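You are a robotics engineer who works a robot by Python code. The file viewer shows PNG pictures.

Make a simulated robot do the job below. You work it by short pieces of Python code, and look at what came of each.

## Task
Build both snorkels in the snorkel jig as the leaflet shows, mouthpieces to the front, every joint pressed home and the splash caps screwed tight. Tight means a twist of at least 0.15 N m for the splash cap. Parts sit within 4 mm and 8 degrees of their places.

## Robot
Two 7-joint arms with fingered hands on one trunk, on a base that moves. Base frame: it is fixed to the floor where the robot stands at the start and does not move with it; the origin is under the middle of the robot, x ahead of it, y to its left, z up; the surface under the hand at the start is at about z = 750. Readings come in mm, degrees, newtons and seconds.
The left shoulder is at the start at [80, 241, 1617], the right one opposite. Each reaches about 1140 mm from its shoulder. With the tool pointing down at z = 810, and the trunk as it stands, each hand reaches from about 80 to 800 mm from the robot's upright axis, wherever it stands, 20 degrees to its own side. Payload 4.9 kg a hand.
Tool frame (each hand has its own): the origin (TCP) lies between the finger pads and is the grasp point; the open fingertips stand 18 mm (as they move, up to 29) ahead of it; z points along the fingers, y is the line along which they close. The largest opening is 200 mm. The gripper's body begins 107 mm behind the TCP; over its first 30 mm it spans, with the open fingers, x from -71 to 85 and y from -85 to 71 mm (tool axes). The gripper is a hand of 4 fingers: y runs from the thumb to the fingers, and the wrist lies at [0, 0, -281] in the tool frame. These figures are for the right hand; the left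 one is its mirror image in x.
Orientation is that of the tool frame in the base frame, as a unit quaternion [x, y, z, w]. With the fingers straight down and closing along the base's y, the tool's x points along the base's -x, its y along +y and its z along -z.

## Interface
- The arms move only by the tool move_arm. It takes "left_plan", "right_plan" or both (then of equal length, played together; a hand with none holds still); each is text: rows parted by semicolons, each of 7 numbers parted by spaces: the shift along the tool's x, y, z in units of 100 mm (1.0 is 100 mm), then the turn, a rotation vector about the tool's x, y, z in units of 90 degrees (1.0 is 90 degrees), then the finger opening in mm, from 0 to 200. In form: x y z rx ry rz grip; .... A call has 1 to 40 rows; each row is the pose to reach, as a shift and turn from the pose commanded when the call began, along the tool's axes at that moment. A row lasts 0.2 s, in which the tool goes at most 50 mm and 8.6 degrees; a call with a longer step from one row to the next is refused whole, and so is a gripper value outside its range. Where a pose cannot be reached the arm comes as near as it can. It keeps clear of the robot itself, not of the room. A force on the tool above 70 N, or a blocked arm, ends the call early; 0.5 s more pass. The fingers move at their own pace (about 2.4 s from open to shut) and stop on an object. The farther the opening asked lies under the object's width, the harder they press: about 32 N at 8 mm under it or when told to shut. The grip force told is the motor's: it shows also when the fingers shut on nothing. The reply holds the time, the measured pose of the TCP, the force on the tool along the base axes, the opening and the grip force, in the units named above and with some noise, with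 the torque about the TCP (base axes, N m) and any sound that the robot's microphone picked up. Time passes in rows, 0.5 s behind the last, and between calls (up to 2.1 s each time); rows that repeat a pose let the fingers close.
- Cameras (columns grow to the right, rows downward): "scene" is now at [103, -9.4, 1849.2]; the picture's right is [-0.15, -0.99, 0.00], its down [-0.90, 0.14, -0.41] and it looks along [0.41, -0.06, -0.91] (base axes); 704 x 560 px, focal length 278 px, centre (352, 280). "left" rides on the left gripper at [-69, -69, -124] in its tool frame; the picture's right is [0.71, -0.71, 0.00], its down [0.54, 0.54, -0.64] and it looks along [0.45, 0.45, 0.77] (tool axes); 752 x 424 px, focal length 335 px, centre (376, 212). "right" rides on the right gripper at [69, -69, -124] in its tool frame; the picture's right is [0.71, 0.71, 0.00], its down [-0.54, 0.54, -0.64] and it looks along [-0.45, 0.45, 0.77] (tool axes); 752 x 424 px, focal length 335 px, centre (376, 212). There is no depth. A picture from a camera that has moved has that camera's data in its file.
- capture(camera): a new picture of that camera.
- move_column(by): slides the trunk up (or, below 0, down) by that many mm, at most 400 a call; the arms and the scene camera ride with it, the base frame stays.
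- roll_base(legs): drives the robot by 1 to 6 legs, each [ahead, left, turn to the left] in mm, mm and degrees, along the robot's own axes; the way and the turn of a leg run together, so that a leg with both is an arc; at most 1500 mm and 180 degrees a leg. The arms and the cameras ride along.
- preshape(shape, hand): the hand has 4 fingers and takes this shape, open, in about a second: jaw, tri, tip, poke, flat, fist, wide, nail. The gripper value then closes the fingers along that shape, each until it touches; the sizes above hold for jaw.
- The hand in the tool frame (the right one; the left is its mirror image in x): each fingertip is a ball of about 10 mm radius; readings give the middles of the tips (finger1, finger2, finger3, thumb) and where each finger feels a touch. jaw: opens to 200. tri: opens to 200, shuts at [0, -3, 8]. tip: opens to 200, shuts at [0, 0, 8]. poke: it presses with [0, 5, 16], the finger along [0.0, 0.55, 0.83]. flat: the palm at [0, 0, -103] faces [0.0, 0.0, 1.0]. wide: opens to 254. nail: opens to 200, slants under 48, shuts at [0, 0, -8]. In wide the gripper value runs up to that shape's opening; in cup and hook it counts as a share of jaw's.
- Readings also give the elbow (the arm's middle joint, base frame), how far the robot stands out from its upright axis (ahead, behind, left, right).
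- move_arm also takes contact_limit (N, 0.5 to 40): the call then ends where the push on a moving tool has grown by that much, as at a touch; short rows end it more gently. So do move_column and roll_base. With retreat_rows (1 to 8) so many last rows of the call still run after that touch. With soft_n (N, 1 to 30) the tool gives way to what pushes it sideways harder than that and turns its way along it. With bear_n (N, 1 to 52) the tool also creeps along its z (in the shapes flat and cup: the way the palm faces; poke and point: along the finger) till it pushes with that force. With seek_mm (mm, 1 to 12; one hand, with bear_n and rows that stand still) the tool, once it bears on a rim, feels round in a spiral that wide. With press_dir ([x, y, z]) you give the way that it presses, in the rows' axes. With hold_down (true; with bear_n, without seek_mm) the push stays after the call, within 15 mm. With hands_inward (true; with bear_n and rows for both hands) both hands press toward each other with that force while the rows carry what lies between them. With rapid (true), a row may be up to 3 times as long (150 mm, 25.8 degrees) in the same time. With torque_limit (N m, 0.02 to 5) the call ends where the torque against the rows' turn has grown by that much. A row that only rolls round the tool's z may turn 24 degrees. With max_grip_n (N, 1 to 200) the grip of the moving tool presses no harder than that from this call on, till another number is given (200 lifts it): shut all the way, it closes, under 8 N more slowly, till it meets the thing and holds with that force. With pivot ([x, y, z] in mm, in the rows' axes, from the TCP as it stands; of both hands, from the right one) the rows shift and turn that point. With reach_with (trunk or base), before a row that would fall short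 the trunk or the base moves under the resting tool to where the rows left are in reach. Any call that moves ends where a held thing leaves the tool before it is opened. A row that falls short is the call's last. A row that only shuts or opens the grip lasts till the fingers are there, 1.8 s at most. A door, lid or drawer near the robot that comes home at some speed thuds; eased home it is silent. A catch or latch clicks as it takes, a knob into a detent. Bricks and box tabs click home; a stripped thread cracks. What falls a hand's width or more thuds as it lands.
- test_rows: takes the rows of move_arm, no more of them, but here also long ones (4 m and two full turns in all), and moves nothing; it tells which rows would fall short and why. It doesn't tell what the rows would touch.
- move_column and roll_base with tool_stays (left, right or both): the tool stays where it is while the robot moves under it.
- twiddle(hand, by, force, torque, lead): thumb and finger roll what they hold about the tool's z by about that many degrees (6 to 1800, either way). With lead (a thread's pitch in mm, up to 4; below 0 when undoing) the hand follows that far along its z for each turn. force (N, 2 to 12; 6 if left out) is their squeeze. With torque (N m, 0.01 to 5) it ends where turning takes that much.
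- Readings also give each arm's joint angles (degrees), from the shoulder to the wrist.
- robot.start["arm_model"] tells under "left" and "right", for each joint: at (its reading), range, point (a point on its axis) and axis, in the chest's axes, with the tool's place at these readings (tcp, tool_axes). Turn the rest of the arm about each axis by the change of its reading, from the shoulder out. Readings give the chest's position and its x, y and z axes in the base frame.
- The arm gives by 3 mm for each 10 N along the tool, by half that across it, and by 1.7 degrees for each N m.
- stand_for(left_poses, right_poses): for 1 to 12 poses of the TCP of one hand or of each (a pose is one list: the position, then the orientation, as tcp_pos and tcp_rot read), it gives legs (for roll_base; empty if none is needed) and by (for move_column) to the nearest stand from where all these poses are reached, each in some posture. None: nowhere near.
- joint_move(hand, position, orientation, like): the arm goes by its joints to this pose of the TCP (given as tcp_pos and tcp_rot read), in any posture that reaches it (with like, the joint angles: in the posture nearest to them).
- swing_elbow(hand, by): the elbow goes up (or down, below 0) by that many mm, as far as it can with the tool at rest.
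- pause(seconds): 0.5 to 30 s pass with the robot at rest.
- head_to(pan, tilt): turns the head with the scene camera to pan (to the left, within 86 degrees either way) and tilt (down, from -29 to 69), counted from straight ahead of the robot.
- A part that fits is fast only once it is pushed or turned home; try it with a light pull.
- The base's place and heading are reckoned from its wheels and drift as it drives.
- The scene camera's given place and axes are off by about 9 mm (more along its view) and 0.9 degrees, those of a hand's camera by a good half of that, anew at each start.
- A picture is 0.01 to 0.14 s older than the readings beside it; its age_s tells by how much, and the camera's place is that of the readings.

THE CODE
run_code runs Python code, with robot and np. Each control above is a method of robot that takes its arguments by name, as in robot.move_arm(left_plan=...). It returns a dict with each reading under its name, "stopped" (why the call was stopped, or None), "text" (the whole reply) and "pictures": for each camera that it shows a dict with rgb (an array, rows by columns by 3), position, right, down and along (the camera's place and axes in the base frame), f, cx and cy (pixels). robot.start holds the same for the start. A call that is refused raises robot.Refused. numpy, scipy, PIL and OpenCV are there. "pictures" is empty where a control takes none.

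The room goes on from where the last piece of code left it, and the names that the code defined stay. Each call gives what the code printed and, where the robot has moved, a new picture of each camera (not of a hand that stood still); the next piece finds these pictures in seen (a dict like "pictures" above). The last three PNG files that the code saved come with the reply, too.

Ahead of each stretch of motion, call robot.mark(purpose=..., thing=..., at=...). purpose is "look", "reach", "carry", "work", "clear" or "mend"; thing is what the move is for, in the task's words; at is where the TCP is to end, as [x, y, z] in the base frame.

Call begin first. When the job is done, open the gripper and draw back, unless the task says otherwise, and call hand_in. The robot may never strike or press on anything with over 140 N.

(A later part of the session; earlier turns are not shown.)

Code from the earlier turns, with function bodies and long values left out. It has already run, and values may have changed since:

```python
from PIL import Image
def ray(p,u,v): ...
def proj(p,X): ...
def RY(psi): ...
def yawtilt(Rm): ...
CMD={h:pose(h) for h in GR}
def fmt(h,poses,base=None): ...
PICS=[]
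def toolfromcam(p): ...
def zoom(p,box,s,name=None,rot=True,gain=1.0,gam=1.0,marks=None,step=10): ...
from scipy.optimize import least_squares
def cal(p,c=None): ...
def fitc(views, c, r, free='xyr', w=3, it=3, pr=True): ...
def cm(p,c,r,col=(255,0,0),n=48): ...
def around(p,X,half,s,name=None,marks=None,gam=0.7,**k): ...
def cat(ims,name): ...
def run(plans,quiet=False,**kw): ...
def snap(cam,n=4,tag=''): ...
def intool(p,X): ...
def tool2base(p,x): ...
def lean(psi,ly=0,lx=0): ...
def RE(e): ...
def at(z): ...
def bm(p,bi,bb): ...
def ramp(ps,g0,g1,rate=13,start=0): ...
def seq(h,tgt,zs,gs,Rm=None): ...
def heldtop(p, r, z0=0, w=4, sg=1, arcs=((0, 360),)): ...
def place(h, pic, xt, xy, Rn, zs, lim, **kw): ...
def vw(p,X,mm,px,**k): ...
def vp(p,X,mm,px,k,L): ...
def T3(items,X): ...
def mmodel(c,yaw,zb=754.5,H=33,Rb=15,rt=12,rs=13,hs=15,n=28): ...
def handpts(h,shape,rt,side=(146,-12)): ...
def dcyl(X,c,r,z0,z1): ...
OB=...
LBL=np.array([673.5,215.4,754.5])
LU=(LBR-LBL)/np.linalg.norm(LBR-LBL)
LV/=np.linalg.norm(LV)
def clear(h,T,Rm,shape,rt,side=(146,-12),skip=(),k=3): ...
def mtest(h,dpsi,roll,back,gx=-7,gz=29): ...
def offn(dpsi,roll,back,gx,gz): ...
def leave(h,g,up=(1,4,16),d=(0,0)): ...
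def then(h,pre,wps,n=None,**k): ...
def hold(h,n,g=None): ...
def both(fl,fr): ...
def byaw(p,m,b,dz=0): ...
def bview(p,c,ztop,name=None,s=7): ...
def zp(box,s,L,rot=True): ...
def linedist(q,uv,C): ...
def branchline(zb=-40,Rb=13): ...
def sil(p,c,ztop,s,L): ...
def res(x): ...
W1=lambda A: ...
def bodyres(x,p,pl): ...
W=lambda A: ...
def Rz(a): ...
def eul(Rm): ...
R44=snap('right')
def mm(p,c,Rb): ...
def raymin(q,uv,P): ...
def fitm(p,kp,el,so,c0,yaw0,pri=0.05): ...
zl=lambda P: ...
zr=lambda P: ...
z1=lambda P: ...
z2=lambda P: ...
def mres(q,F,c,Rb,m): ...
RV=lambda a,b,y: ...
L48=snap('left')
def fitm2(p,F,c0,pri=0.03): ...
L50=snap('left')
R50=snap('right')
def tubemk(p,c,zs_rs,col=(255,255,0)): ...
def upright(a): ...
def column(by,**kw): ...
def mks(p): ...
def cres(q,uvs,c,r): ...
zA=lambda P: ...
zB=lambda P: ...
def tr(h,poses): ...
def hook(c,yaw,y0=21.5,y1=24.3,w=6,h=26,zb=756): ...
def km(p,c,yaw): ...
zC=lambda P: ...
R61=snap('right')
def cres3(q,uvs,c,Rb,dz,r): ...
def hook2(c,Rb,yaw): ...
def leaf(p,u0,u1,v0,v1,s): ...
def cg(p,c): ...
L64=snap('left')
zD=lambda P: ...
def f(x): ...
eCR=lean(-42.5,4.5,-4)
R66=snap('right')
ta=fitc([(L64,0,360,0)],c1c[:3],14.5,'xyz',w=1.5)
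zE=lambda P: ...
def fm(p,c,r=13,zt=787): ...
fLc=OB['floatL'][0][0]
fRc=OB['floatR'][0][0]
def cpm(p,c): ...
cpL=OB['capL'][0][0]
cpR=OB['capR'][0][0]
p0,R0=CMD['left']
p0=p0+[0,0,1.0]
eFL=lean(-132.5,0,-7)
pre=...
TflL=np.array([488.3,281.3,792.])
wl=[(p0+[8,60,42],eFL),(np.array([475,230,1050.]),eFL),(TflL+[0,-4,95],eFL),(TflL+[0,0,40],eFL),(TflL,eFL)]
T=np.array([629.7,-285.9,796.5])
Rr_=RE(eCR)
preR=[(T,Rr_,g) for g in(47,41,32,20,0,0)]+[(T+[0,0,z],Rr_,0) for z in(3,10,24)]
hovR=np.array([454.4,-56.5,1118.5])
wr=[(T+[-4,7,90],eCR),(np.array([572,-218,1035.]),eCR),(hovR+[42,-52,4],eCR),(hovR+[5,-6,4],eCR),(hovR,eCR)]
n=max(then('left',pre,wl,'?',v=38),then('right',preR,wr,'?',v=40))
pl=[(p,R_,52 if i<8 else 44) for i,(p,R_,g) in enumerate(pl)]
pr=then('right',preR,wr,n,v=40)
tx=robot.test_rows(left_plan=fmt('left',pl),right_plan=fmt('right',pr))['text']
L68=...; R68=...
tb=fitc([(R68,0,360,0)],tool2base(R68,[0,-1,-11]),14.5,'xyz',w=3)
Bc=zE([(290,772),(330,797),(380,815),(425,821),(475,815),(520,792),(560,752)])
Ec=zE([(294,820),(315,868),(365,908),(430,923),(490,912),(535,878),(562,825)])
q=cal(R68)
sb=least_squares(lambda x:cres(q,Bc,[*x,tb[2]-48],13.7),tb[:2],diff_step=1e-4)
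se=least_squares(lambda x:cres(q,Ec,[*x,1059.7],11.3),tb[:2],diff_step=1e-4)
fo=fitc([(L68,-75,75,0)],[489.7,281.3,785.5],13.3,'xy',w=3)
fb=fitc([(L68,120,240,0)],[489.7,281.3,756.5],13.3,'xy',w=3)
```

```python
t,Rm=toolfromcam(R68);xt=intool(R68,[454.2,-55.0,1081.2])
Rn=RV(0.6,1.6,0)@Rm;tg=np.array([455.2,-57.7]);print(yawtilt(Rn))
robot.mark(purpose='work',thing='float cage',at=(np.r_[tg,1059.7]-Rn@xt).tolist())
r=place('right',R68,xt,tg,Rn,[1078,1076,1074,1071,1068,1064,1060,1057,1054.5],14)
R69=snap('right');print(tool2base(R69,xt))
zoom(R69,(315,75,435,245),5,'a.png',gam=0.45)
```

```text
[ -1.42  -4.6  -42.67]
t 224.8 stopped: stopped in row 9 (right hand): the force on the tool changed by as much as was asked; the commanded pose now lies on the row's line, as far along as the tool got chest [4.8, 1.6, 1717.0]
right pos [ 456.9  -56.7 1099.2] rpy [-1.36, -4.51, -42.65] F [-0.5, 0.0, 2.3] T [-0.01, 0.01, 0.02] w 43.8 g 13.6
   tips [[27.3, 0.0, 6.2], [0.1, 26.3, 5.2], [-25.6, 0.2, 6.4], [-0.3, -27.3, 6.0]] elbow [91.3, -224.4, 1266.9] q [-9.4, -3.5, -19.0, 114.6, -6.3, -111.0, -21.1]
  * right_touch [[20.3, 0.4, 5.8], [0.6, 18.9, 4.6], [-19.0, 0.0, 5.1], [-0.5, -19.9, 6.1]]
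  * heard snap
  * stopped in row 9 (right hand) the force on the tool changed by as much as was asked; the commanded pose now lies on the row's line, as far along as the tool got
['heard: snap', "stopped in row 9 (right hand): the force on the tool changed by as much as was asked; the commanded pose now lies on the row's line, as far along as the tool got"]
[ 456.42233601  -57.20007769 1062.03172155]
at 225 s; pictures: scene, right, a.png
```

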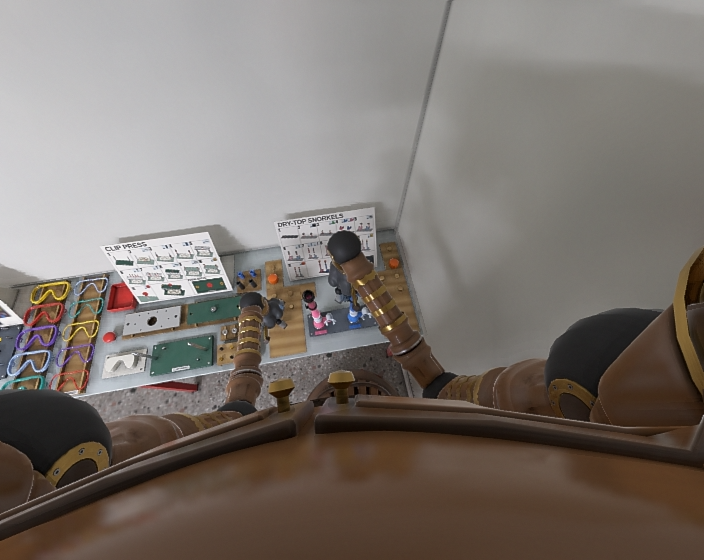

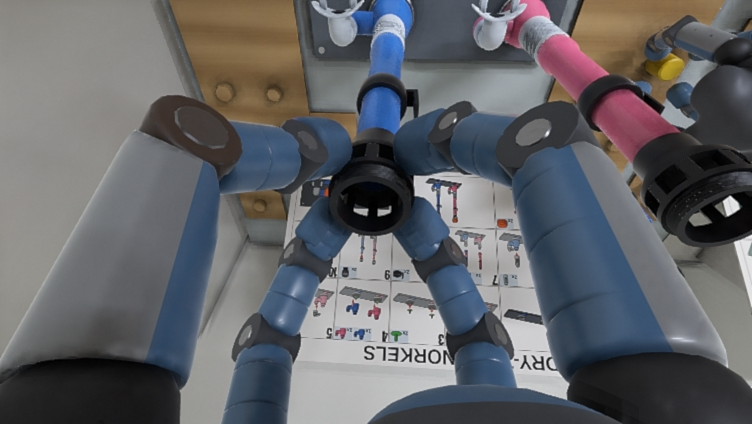

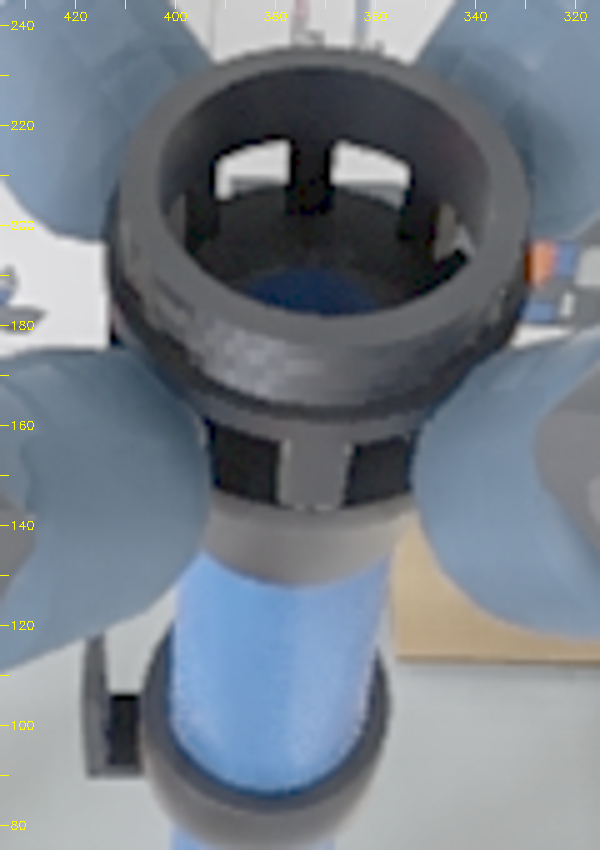

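```python
OB['cageR']=[(c[0]+[7,-149.3],)+c[1:] for c in OB['cageL']]
p0,R0=CMD['right'];p0=p0+[-0.5,0,0.7]
eFR=lean(-42.5,0,-8)
preR=[(p0,R0,52),(p0,R0,52),(p0+[0,0,10],RE(lean(-42.5,3,-4)),52),(p0+[-0.5,0,26],RE(lean(-42.5,1.5,-6)),52),(p0+[3,-2,38],RE(lean(-42.5,0,-7.5)),52)]
TflR=np.array([623.8,-131.6,792.])
wr=[(p0+[58,-28,42],eFR),(np.array([595,-125,1050.]),eFR),(TflR+[-2,0,95],eFR),(TflR+[0,0,40],eFR),(TflR,eFR)]
CMD['left']=toolfromcam(L68);T=np.array([488.7,281.2,787.5]);Rl_=RE(eFL)
pre=[(T,Rl_,g) for g in(41,35,27,16,0,0)]+[(T+[0,0,z],Rl_,0) for z in(3,10,24)]
hovL=np.array([447.2,91.9,1146.5])
wl=[(T+[-1,-5,90],eFL),(np.array([475,232,1055.]),eFL),(hovL+[10,62,3],eFL),(hovL+[1,7,3],eFL),(hovL,eFL)]
n=max(then('left',pre,wl,'?',v=40),then('right',preR,wr,'?',v=38))
pl=then('left',pre,wl,n,v=40);pr=then('right',preR,wr,n-3,v=38);pr+=[pr[-1]]*3;pr=[(p,R_,52 if i<8 else 44) for i,(p,R_,g) in enumerate(pr)]
for a,b in zip(pl,pr): print(a[0].round(0),clear('left',a[0],a[1],'jaw',22,k=1,skip=['floatL']),b[0].round(0),clear('right',b[0],b[1],'jaw',b[2]/2+10,k=3))
tx=robot.test_rows(left_plan=fmt('left',pl),right_plan=fmt('right',pr))['text'];print(tx[:100])
```

```text
[489. 281. 788.] [(9.5, 'board')] [ 456.  -57. 1100.] [(3.6, 'cageR'), (17.3, 'tubeR'), (63.6, 'keepR')]
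[489. 281. 788.] [(9.5, 'board')] [ 456.  -57. 1100.] [(3.6, 'cageR'), (17.3, 'tubeR'), (63.6, 'keepR')]
[489. 281. 788.] [(9.5, 'board')] [ 456.  -57. 1110.] [(3.6, 'cageR'), (24.0, 'tubeR'), (73.0, 'keepR')]
[489. 281. 788.] [(9.5, 'board')] [ 456.  -57. 1126.] [(5.8, 'cageR'), (37.3, 'tubeR'), (88.4, 'cageL')]
[489. 281. 788.] [(9.5, 'board')] [ 459.  -59. 1138.] [(10.0, 'cageR'), (46.8, 'tubeR'), (92.9, 'cageL')]
[489. 281. 788.] [(9.5, 'board')] [ 477.  -67. 1140.] [(8.2, 'cageR'), (46.3, 'tubeR'), (98.3, 'cageL')]
[489. 281. 790.] [(12.5, 'board')] [ 510.  -82. 1142.] [(12.5, 'cageR'), (50.0, 'tubeR'), (107.4, 'keepR')]
[489. 281. 798.] [(19.5, 'board')] [ 540.  -98. 1132.] [(25.1, 'cageR'), (58.3, 'tubeR'), (110.4, 'keepR')]
[489. 281. 812.] [(33.5, 'board')] [ 564. -110. 1108.] [(37.1, 'cageR'), (61.0, 'tubeR'), (105.8, 'keepR')]
[489. 280. 832.] [(54.4, 'board')] [ 583. -120. 1078.] [(44.2, 'cageR'), (64.6, 'tubeR'), (96.3, 'keepR')]
[488. 277. 870.] [(89.6, 'keepL')] [ 596. -125. 1046.] [(54.6, 'cageR'), (65.5, 'tubeR'), (89.2, 'keepR')]
[487. 272. 908.] [(85.2, 'keepL')] [ 605. -128. 1011.] [(44.4, 'cageR'), (66.0, 'tubeR'), (80.5, 'keepR')]
[485. 265. 945.] [(83.4, 'cageL')] [ 612. -130.  975.] [(46.2, 'cageR'), (55.5, 'tubeR'), (77.0, 'keepR')]
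[482. 257. 982.] [(74.7, 'cageL')] [ 617. -131.  940.] [(55.1, 'cageR'), (57.3, 'tubeR'), (65.6, 'keepR')]
[ 479.  246. 1018.] [(67.9, 'cageL')] [ 621. -132.  904.] [(56.1, 'keepR'), (59.7, 'tubeR'), (68.6, 'cageR')]
[ 475.  233. 1054.] [(66.3, 'cageL')] [ 623. -132.  868.] [(57.3, 'keepR'), (57.8, 'floatR'), (57.9, 'tubeR')]
[ 471.  216. 1088.] [(56.1, 'cageL')] [ 624. -132.  832.] [(24.0, 'floatR'), (52.7, 'board'), (58.0, 'leaflet')]
[ 466.  196. 1120.] [(47.3, 'cageL')] [ 624. -132.  805.] [(6.7, 'floatR'), (25.6, 'board'), (45.7, 'leaflet')]
[ 460.  169. 1145.] [(38.8, 'cageL')] [ 624. -132.  792.] [(6.3, 'floatR'), (13.0, 'board'), (39.9, 'leaflet')]
[ 453.  133. 1150.] [(19.9, 'cageL')] [ 624. -132.  792.] [(6.3, 'floatR'), (13.0, 'board'), (39.9, 'leaflet')]
[ 449.  104. 1150.] [(18.9, 'cageL')] [ 624. -132.  792.] [(6.3, 'floatR'), (13.0, 'board'), (39.9, 'leaflet')]
[ 447.   92. 1146.] [(15.2, 'cageL')] [ 624. -132.  792.] [(6.3, 'floatR'), (13.0, 'board'), (39.9, 'leaflet')]
every row is in reach
left fingertips at the last pose, as now bent (base frame): [[426.0, 69.0, 113
at 225 s; pictures: scene
```

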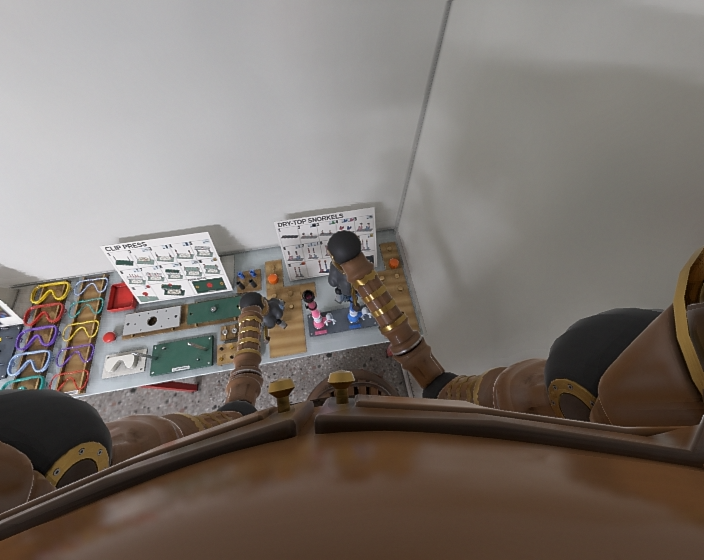

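```python
robot.mark(purpose='carry',thing='float',at=hovL.tolist())
r=run({'left':pl,'right':pr},max_grip_n=10)
L70=snap('left');R70=snap('right')
zoom(L70,(320,85,430,225),8,'a.png',gam=0.5)
```

```text
left err [0.2 0.9 0.4]
right err [-2.3 -0.8 -1.1]
t 230.6 stopped: None chest [4.8, 0.2, 1717.1]
left pos [ 447.4   92.8 1146.9] rpy [5.28, 4.65, -132.19] F [-0.3, -0.4, 0.2] T [0.02, -0.01, 0.03] w 32.2 g 10.3
   tips [[-22.0, 0.0, 6.3], [0.5, 18.0, 5.6], [18.7, 0.2, 6.5], [0.2, -22.9, 6.0]] elbow [55.6, 242.7, 1269.4] q [-17.5, -8.3, -6.1, 126.4, -3.9, -111.5, -20.6]
right pos [ 621.5 -132.4  790.9] rpy [5.37, -5.98, -42.78] F [0.4, -0.4, -0.3] T [0.03, 0.02, -0.04] w 43.6 g 0.1
   tips [[32.3, 0.1, 7.2], [0.0, 31.9, 7.9], [-31.9, -0.3, 8.4], [-0.1, -32.1, 8.1]] elbow [244.9, -218.1, 1300.7] q [-5.2, 16.5, -11.9, 45.9, 1.1, -54.2, -31.2]
  * left_touch [[-14.1, 0.2, 5.8], [-0.4, 11.2, 4.6], [11.7, 0.0, 5.4], [0.3, -14.6, 5.6]]
at 231 s; pictures: scene, right, left, a.png
```

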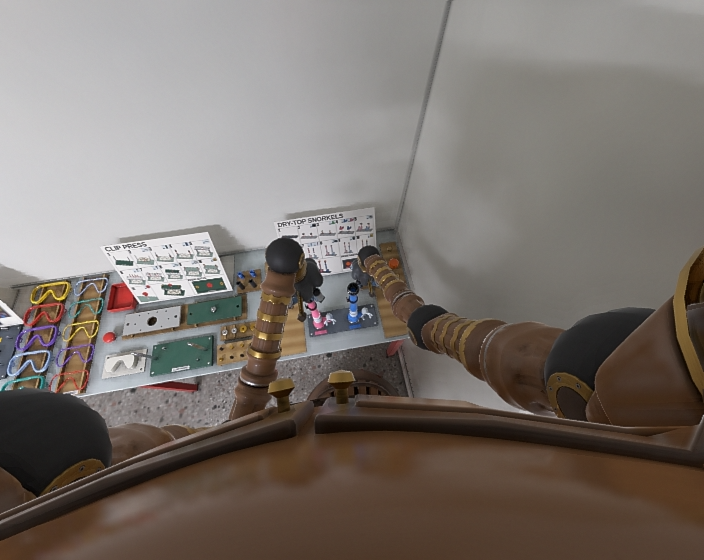

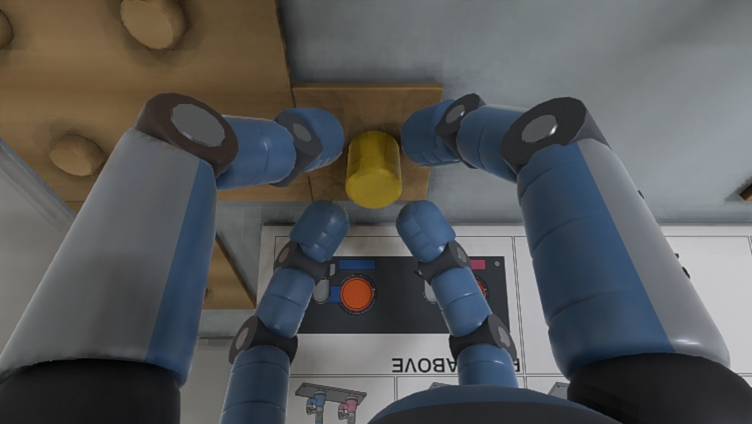

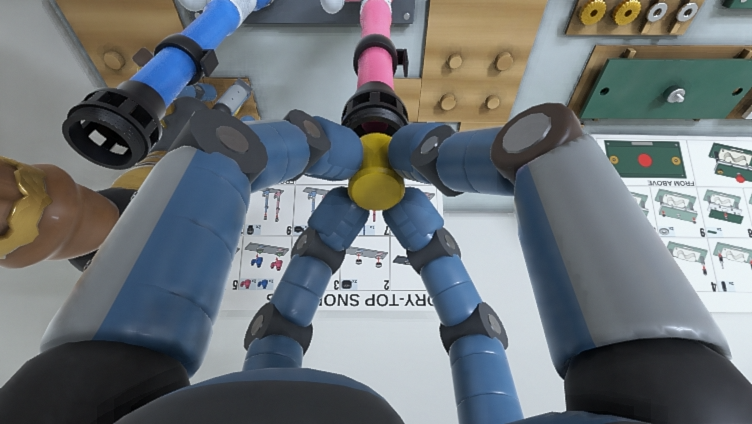

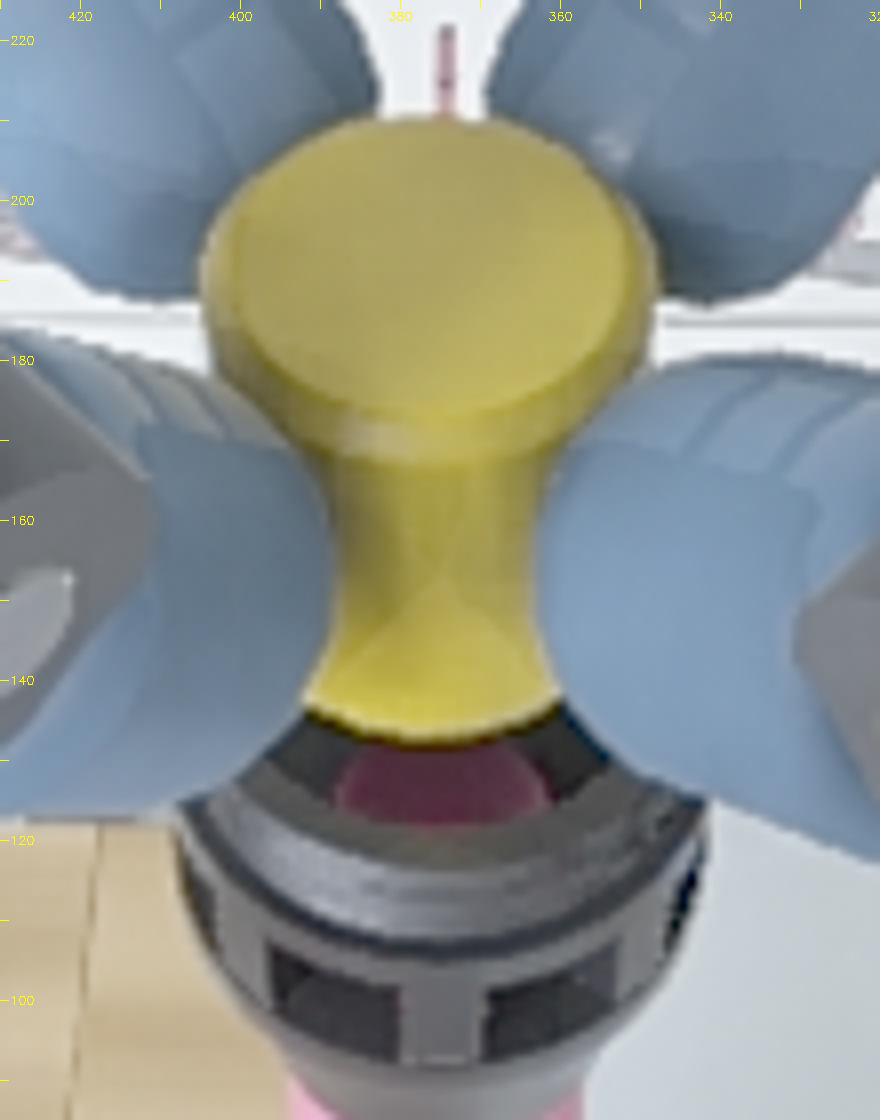

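```python
zF=lambda P:np.array([430,225])-np.array(P)/8
Tf=zF([(238,275),(250,330),(290,378),(360,408),(430,415),(510,402),(580,365),(618,310),(626,260),(600,190),(540,140),(430,116),(330,135),(265,195)])
Bf=zF([(305,703),(350,727),(430,742),(510,728),(562,698)]);Cf=zF([(265,752),(300,788),(360,815),(435,826),(510,815),(570,788),(608,750)])
ft=fitc([(L68,100,260,0)],[489.7,281.2,787],11.2,'xyr',w=1.5)
q=cal(L70);t,Rm=toolfromcam(L70)
def f(x):
    Rb=RV(x[3],x[4],0);c=x[:3];pc=Rm.T@(c+Rb@[0,0,-8]-t)
    return np.r_[cres3(q,Tf,c,Rb,0,x[5]),cres3(q,Bf,c,Rb,-30.5,13.3),(pc[:2]-[-1.4,-1.9])*0.7,(x[5]-11.2)*1]
s=least_squares(f,[446,92.8,1149,0,0,11.2],jac='3-point');print(s.x.round(2),np.sqrt(np.mean(s.fun**2)));XF=s.x
fbot=XF[:3]+RV(XF[3],XF[4],0)@[0,0,-30.5];print(fbot)
sc_=least_squares(lambda x:cres(q,Cf,[*x,1109.5],14.5),[448,92],diff_step=1e-4);print(sc_.x,sc_.fun.round(1))
cb=fitc([(L70,0,360,0)],[455,-57,1109.5],14.5,'xyz',w=3)
fo=fitc([(R70,-75,75,0)],[625.3,-131.6,785.5],13.3,'xy',w=3);fb=fitc([(R70,120,240,0)],[625.3,-131.6,756.5],13.3,'xy',w=3)
cat([around(R70,[625.3,-131.6,772],48,7,gam=0.8,marks=[cm(R70,fo[:3],13.3),cm(R70,fb[:3],13.3,(0,255,0))]),zoom(L70,(320,85,430,225),5,gam=0.5,marks=[cm(L70,[*sc_.x,1109.5],14.5,(0,255,255)),cm(L70,[*sc_.x,1109.5],17.5,(0,255,255)),cm(L70,fbot,13.3,(0,255,0)),cm(L70,XF[:3],XF[5])])],'a.png')
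```

```text
circle [489.36 280.88 787.    11.32] n 37 med 0.18
[ 445.16   93.36 1149.29    0.05   -4.09   11.08] 0.25923122455757197
[ 447.33605762   93.38895986 1118.87013866]
[447.84431842  93.2754953 ] [ 0.3 -0.2 -0.1 -0.  -0.  -0.2  0.3]
circle [ 452.61  -53.59 1112.74   14.5 ] n 21 med 0.31
circle [ 623.47 -131.5   785.5    13.3 ] n 40 med 0.2
circle [ 624.28 -131.1   756.5    13.3 ] n 40 med 0.18
at 231 s; pictures: a.png
```

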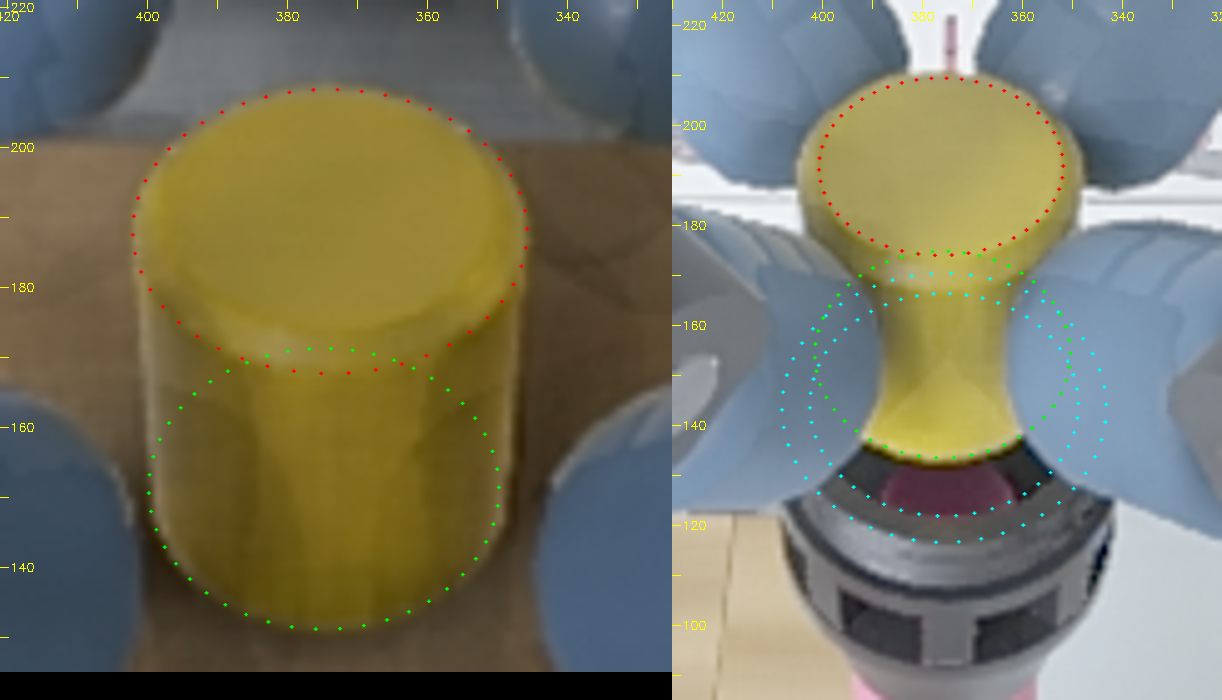

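```python
xt=intool(L70,fbot-[0.3,0,0]);Rn=RV(0,2.5,0)@Rm;tg=sc_.x
robot.mark(purpose='carry',thing='float',at=(np.r_[tg,1100]-Rn@xt).tolist())
r=place('left',L70,xt,tg,Rn,[1114,1111,1107,1103,1100],3.5)
L71=snap('left');print(tool2base(L71,xt))
zoom(L71,(320,85,430,225),6,'a.png',gam=0.5)
```

```text
left err [-1.  -1.2 -0.8]
t 232.0 stopped: None chest [5.3, -0.1, 1717.0]
left pos [ 448.4   91.4 1127.2] rpy [3.26, 3.29, -132.38] F [0.1, -0.7, -0.2] T [-0.02, -0.01, -0.01] w 32.2 g 9.9
   tips [[-22.0, 0.0, 6.3], [0.5, 18.0, 5.6], [18.7, 0.2, 6.5], [0.2, -22.9, 6.0]] elbow [61.8, 241.4, 1268.6] q [-17.2, -7.5, -5.9, 123.0, -3.0, -111.2, -20.6]
  * left_touch [[-14.2, -0.2, 5.6], [-0.5, 11.1, 5.0], [11.6, -0.5, 4.4], [-0.3, -15.0, 6.0]]
[]
[ 446.88195047   92.21569555 1099.22606799]
at 232 s; pictures: scene, left, a.png
```

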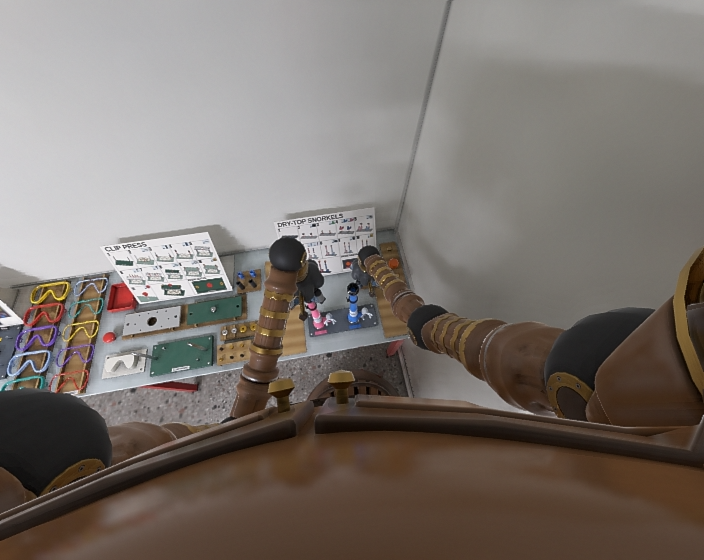

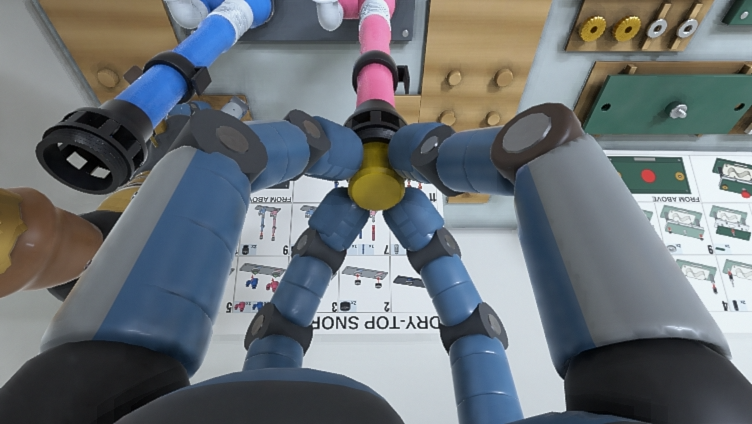

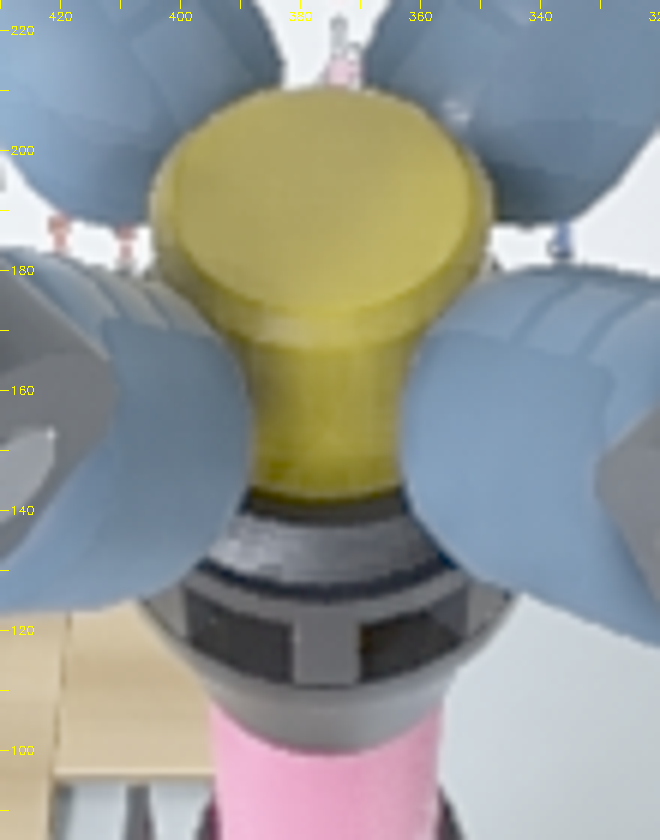

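```python
CMD['right']=toolfromcam(R70);T=np.array([622.7,-131.4,787.5]);Rr_=RE(eFR)
p0,R0=CMD['left']
robot.mark(purpose='reach',thing='float',at=T.tolist())
r=run({'left':[(p0+[0,0,z],R0,g) for z,g in zip((0,0.5,1,1.5,2),(36,40,44,44,44))],'right':[(T,Rr_,g) for g in(41,35,27,16,0)]},max_grip_n=10)
L72=snap('left');R72=snap('right')
cat([zoom(L72,(320,85,430,225),6,gam=0.5),zoom(R72,(320,85,430,225),6,gam=0.6)],'a.png')
```

```text
left err [-2.  -1.7  0.4]
right err [ 1.8  1.4 -0.7]
t 235.0 stopped: None chest [5.0, -0.1, 1717.1]
left pos [ 447.4   91.  1130.3] rpy [3.36, 3.26, -132.42] F [-0.2, 0.1, -0.6] T [-0.02, 0.0, -0.02] w 44.5 g 0.1
   tips [[-31.1, 0.1, 7.8], [-0.3, 32.6, 8.2], [30.9, 0.5, 7.9], [-0.3, -31.9, 8.0]] elbow [61.8, 241.4, 1268.6] q [-17.2, -7.4, -6.0, 123.3, -3.0, -111.5, -20.6]
right pos [ 624.5 -130.   786.8] rpy [5.4, -5.98, -42.82] F [-0.8, -0.2, -0.4] T [0.02, 0.0, 0.02] w 33.9 g 10.0
   tips [[21.0, -0.6, 4.9], [0.8, 20.0, 5.0], [-20.6, 0.0, 5.0], [0.4, -21.6, 5.7]] elbow [251.2, -216.1, 1300.9] q [-5.6, 17.4, -12.0, 43.9, 1.3, -53.2, -30.9]
  * right_touch [[12.8, -1.7, 6.3], [0.7, 12.8, 4.9], [-13.9, 0.5, 4.3], [-0.8, -14.0, 5.6]]
at 235 s; pictures: scene, right, left, a.png
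```

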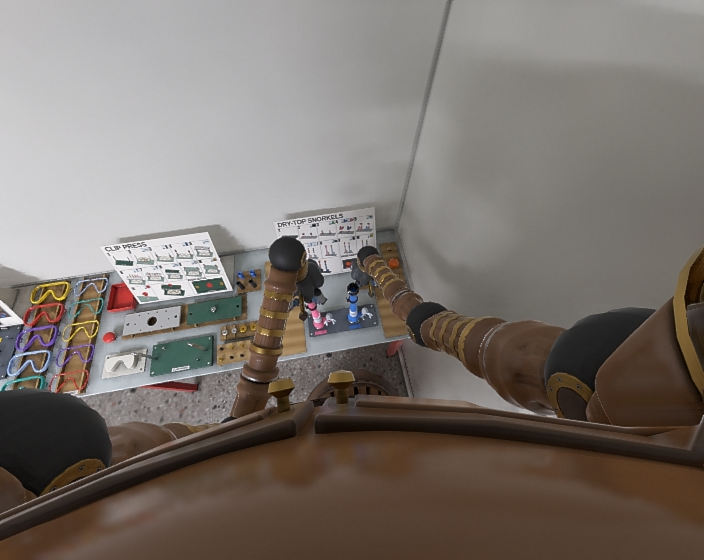

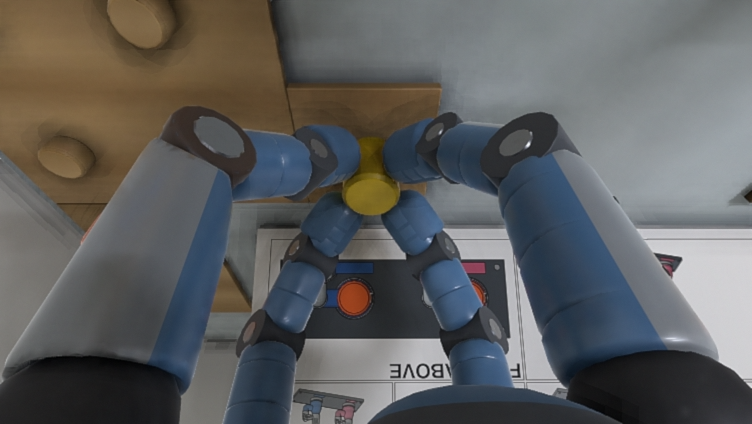

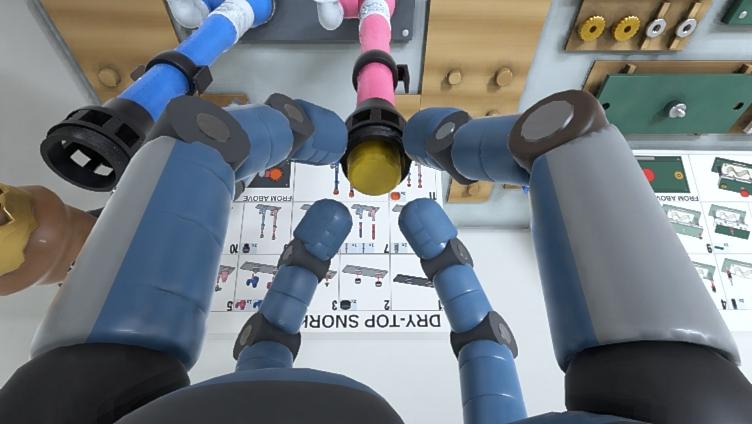

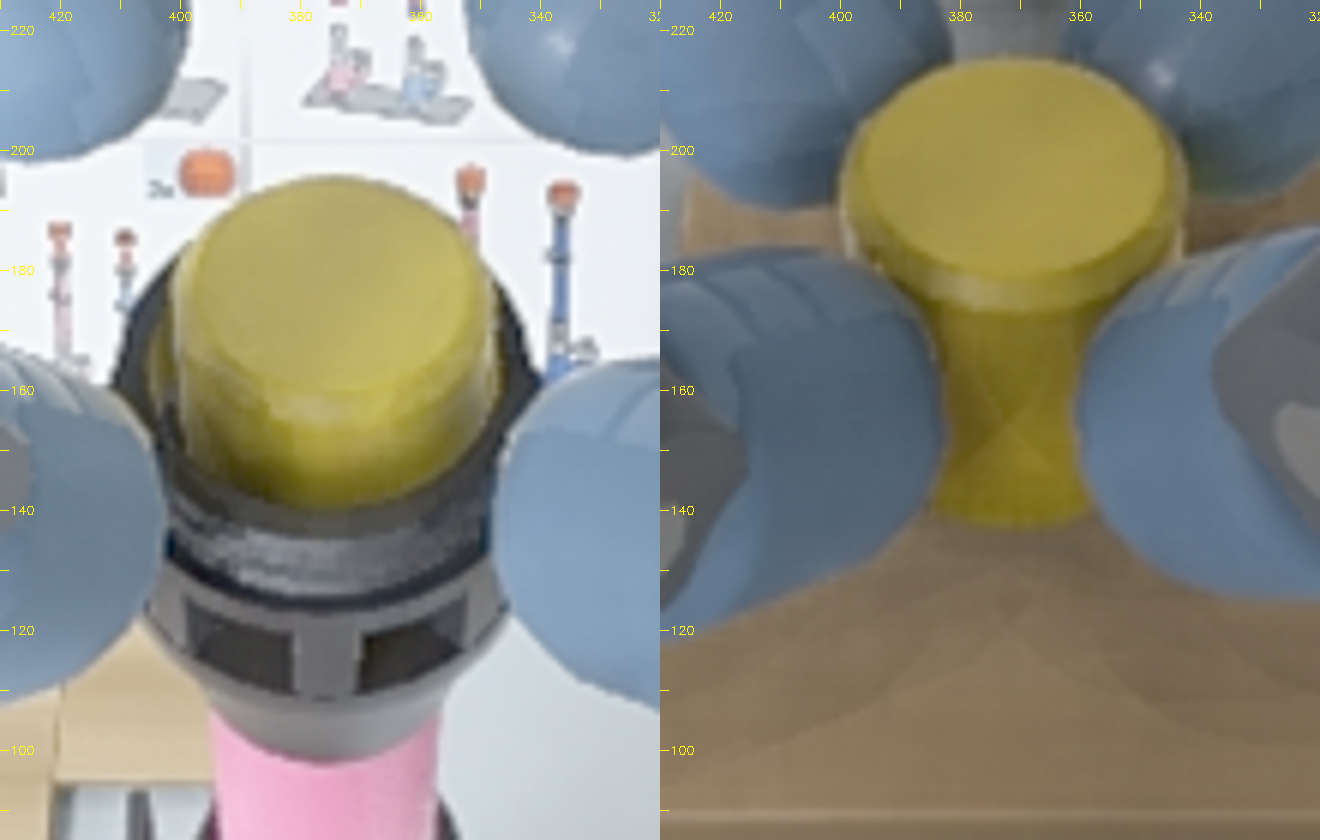

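```python
ft=fitc([(L72,0,360,0)],[447.5,92,1119],11.3,'xyz',w=3)
cr_=fitc([(L72,120,240,0)],[447.8,92,1109.5],14.5,'xy',w=2)
q=cal(L64)
def zon(q,uv,c,r,far=False):
    d=ray(q,*uv);o=q['position'];a=d[:2]@d[:2];b=2*d[:2]@(o[:2]-c[:2]);cc=(o[:2]-c[:2])@(o[:2]-c[:2])-r*r
    k=(-b+(1 if far else -1)*np.sqrt(b*b-4*a*cc))/(2*a);return round(o[2]+k*d[2],1)
print('top',ta[2],'window outer',zon(q,(378,160),ta,19),zon(q,(378,146),ta,19),'inner far',zon(q,(382,216),ta,14.5,True),zon(q,(382,208),ta,14.5,True),zon(q,(377,200),ta,14.5,True),'bore',zon(q,(377,192),ta,9,True))
sc=[]
for i,p in enumerate(PICS):
    if p['cam']=='scene': continue
    X=LBL+45*LU+45*LV;q=cal(p);D=(X-q['position'])@q['along'];u,v=proj(q,X)
    if D>0 and 20<u<730 and 15<v<410: sc.append((round(D),i,p['cam'],int(u),int(v)))
sc.sort()
ims=[leaf(PICS[i],0,90,0,95,4) for D,i,c,u,v in sc[:15]];print(sc[:15])
Image.fromarray(np.vstack([np.hstack(ims[k*5:k*5+5]) for k in range(3)])).save('a.png')
around(L64,ta[:3]-[0,0,10],48,10,'b.png',gam=0.35)
```

```text
circle [ 447.97   90.97 1119.58   11.3 ] n 34 med 0.29
circle [ 447.     91.63 1109.5    14.5 ] n 37 med 0.21
top 805.3408733969742 window outer 794.3 782.9 inner far 794.6 788.6 782.1 bore 782.1
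[(203, 106, 'left', 293, 317), (217, 113, 'left', 191, 298), (241, 82, 'left', 515, 338), (268, 77, 'left', 490, 309), (268, 80, 'left', 490, 309), (272, 90, 'left', 229, 323), (294, 86, 'left', 666, 189), (299, 119, 'left', 240, 358), (300, 27, 'right', 642, 398), (300, 43, 'left', 530, 383), (302, 42, 'left', 529, 381), (306, 41, 'left', 527, 375), (308, 30, 'right', 634, 383), (308, 40, 'left', 526, 373), (313, 28, 'right', 631, 379)]
at 235 s; pictures: a.png, b.png
```

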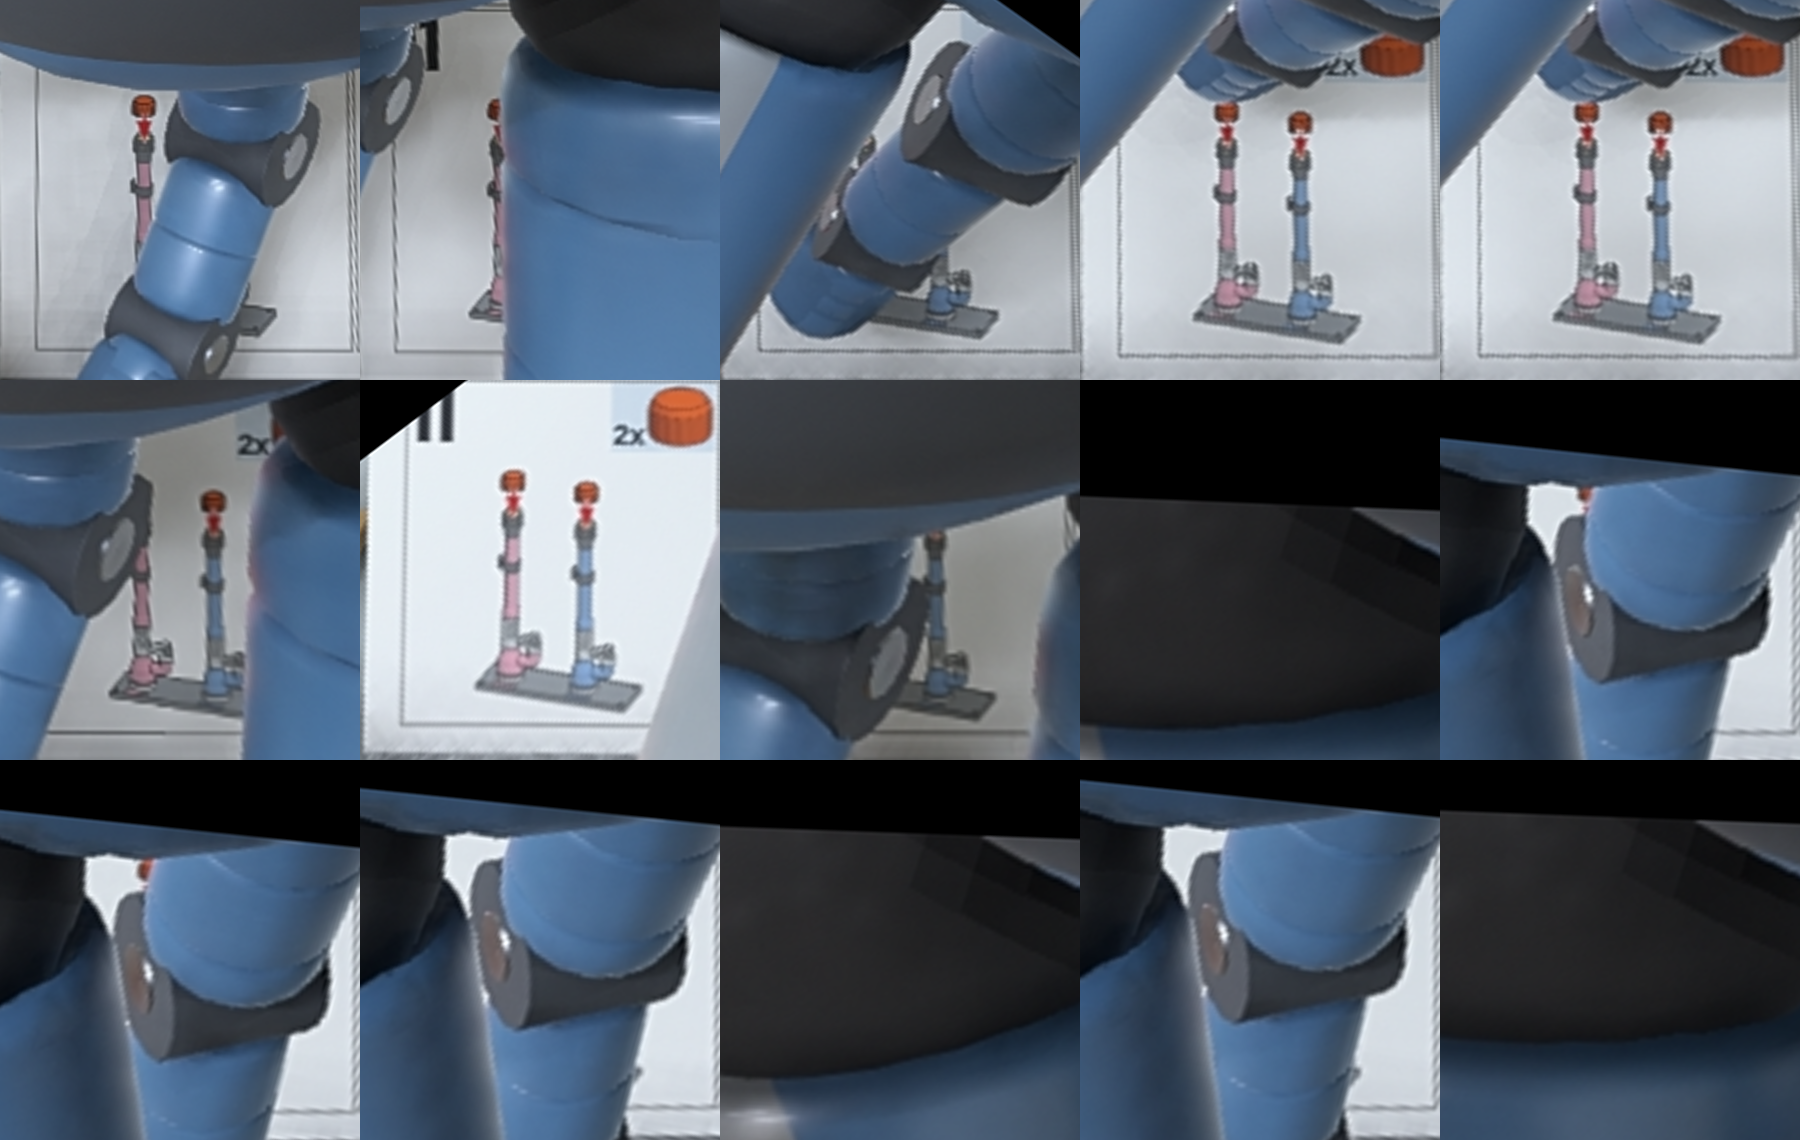

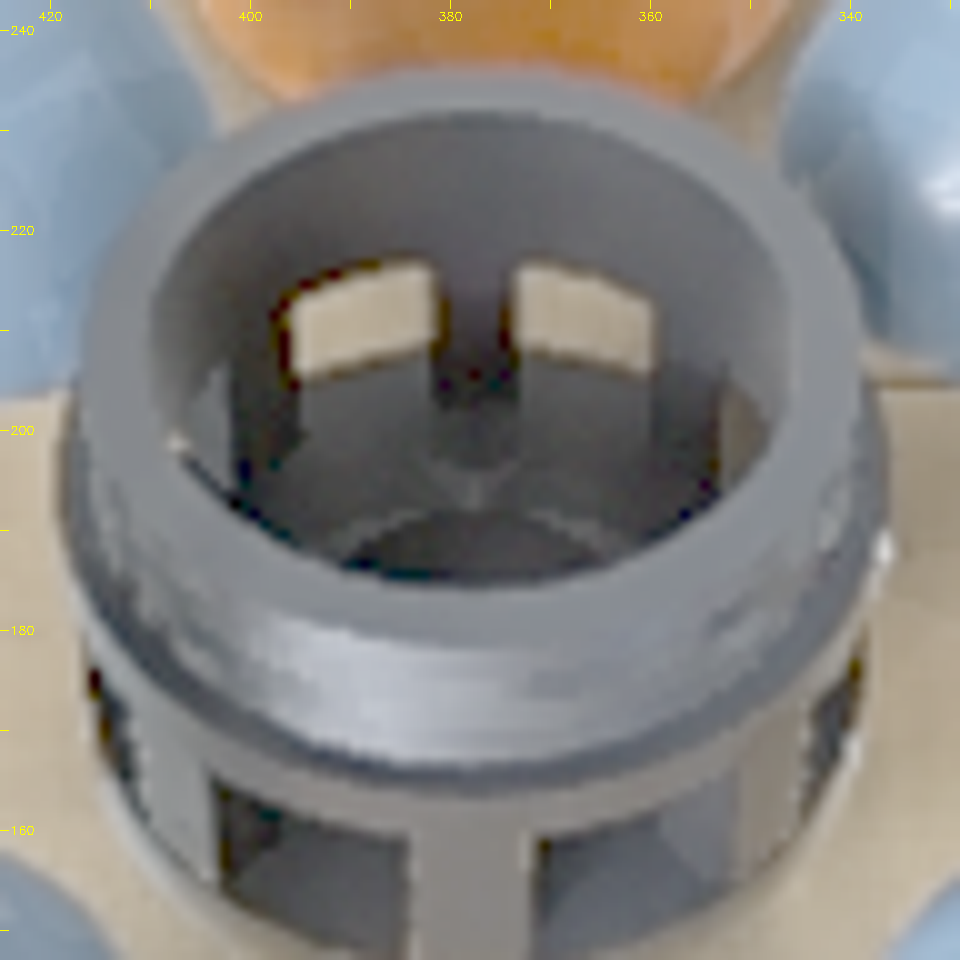

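```python
cpl=fitc([(L64,0,360,0),(L48,0,360,0),(L68,0,360,0)],[683.5,289.5,786],18.3,'xyzr',w=2)
cpr=fitc([(R50,0,360,0),(R61,200,360,0),(R66,-80,80,0)],[691.5,-280.6,cpl[2]],cpl[3],'xy',w=2)
OB['floatL']=[(np.array([448.,92.]),13.5,1087,1120)]
p0,R0=CMD['left'];p0=p0+[-1,-0.5,0]
pre=[(p0+[0,0,8],RE(lean(-132.5,0,-6)),46),(p0+[2,3,17],RE(lean(-132.5,0,-7)),50)]
TpL=np.array([cpl[0]-0.8,cpl[1],866.])
wl=[(p0+[45,50,20],lean(-132.5,0,-7)),(np.array([610,245,1040.]),lean(-132.5,0,-3)),(TpL+[-6,-3,45],-132.5),(TpL,-132.5)]
T,Rr_=CMD['right']
preR=[(T+[0,0,z],Rr_,0) for z in(3,10,24)]
hovR=np.array([454.2,-57.3,1146.5])
wr=[(T+[-3,1,90],eFR),(np.array([592,-122,1055.]),eFR),(hovR+[60,-28,3],eFR),(hovR+[7,-3,3],eFR),(hovR,eFR)]
n=max(then('left',pre,wl,'?',v=38),then('right',preR,wr,'?',v=40))
pl=then('left',pre,wl,n,v=38);pr=then('right',preR,wr,n,v=40);pl=[(p,R_,50 if i<4 else 62) for i,(p,R_,g) in enumerate(pl)]
for a,b in zip(pl,pr): print(a[0].round(0),clear('left',a[0],a[1],'jaw',a[2]/2+10,k=2),b[0].round(0),clear('right',b[0],b[1],'jaw',22,k=2,skip=['floatR']))
print(clear('left',TpL-[0,0,85],RY(-132.5),'jaw',41),clear('right',np.array([cpr[0],cpr[1],781]),RE(lean(-42.5,2.5)),'jaw',41))
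tx=robot.test_rows(left_plan=fmt('left',pl),right_plan=fmt('right',pr))['text'];print(tx[:200])
```

```text
circle [687.63 290.16 782.7   19.02] n 102 med 0.19
circle [ 692.89 -280.5   782.7    19.02] n 78 med 0.39
[ 448.   92. 1138.] [(10.3, 'floatL'), (11.9, 'cageL')] [ 623. -131.  790.] [(12.4, 'board'), (39.4, 'mouthR')]
[ 450.   95. 1147.] [(12.5, 'floatL'), (18.0, 'cageL')] [ 623. -131.  798.] [(19.4, 'board'), (44.2, 'mouthR')]
[ 464.  110. 1149.] [(7.3, 'floatL'), (17.3, 'cageL')] [ 623. -131.  812.] [(33.4, 'board'), (54.7, 'mouthR')]
[ 488.  137. 1150.] [(12.0, 'floatL'), (19.4, 'cageL')] [ 622. -131.  833.] [(54.5, 'board'), (57.2, 'tubeR')]
[ 514.  162. 1145.] [(26.1, 'floatL'), (31.6, 'cageL')] [ 620. -131.  871.] [(54.7, 'keepR'), (55.5, 'tubeR')]
[ 537.  184. 1129.] [(43.5, 'cageL'), (43.6, 'floatL')] [ 617. -130.  909.] [(53.5, 'keepR'), (56.2, 'tubeR')]
[ 559.  204. 1107.] [(61.2, 'cageL'), (61.5, 'floatL')] [ 613. -128.  947.] [(48.7, 'cageR'), (53.1, 'tubeR')]
[ 579.  221. 1082.] [(78.6, 'cageL'), (82.1, 'floatL')] [ 608. -127.  985.] [(41.6, 'cageR'), (53.8, 'tubeR')]
[ 598.  237. 1056.] [(101.2, 'cageL'), (107.3, 'floatL')] [ 600. -125. 1023.] [(43.3, 'cageR'), (69.9, 'tubeR')]
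[ 618.  251. 1029.] [(126.2, 'cageL'), (129.7, 'leaflet')] [ 590. -121. 1060.] [(56.2, 'cageR'), (69.0, 'tubeR')]
[ 638.  263. 1001.] [(98.5, 'leaflet'), (149.6, 'cageL')] [ 575. -115. 1094.] [(46.5, 'cageR'), (71.6, 'tubeR')]
[657. 274. 972.] [(69.3, 'leaflet'), (165.4, 'capL')] [ 554. -105. 1124.] [(43.3, 'cageR'), (71.0, 'tubeR')]
[672. 282. 940.] [(44.3, 'leaflet'), (133.4, 'capL')] [ 526.  -91. 1147.] [(36.3, 'cageR'), (69.3, 'tubeR')]
[682. 288. 906.] [(26.7, 'leaflet'), (99.2, 'capL')] [ 492.  -75. 1150.] [(18.8, 'cageR'), (57.3, 'tubeR')]
[686. 290. 879.] [(16.2, 'leaflet'), (72.4, 'capL')] [ 466.  -62. 1150.] [(18.1, 'cageR'), (56.5, 'tubeR')]
[687. 290. 866.] [(12.8, 'leaflet'), (59.9, 'capL')] [ 454.  -57. 1146.] [(15.1, 'cageR'), (53.6, 'tubeR')]
[(3.0, 'capL'), (4.9, 'board'), (9.9, 'leaflet')] [(4.4, 'board'), (4.7, 'capR'), (9.1, 'leaflet')]
every row is in reach
left fingertips at the last pose, as now bent (base frame): [[665.0, 266.0, 859.0], [709.0, 268.0, 859.0], [707.0, 312.0, 859.0], [662.0, 311.0, 859.0]]
right fingertips at the l
at 235 s; pictures: scene
```

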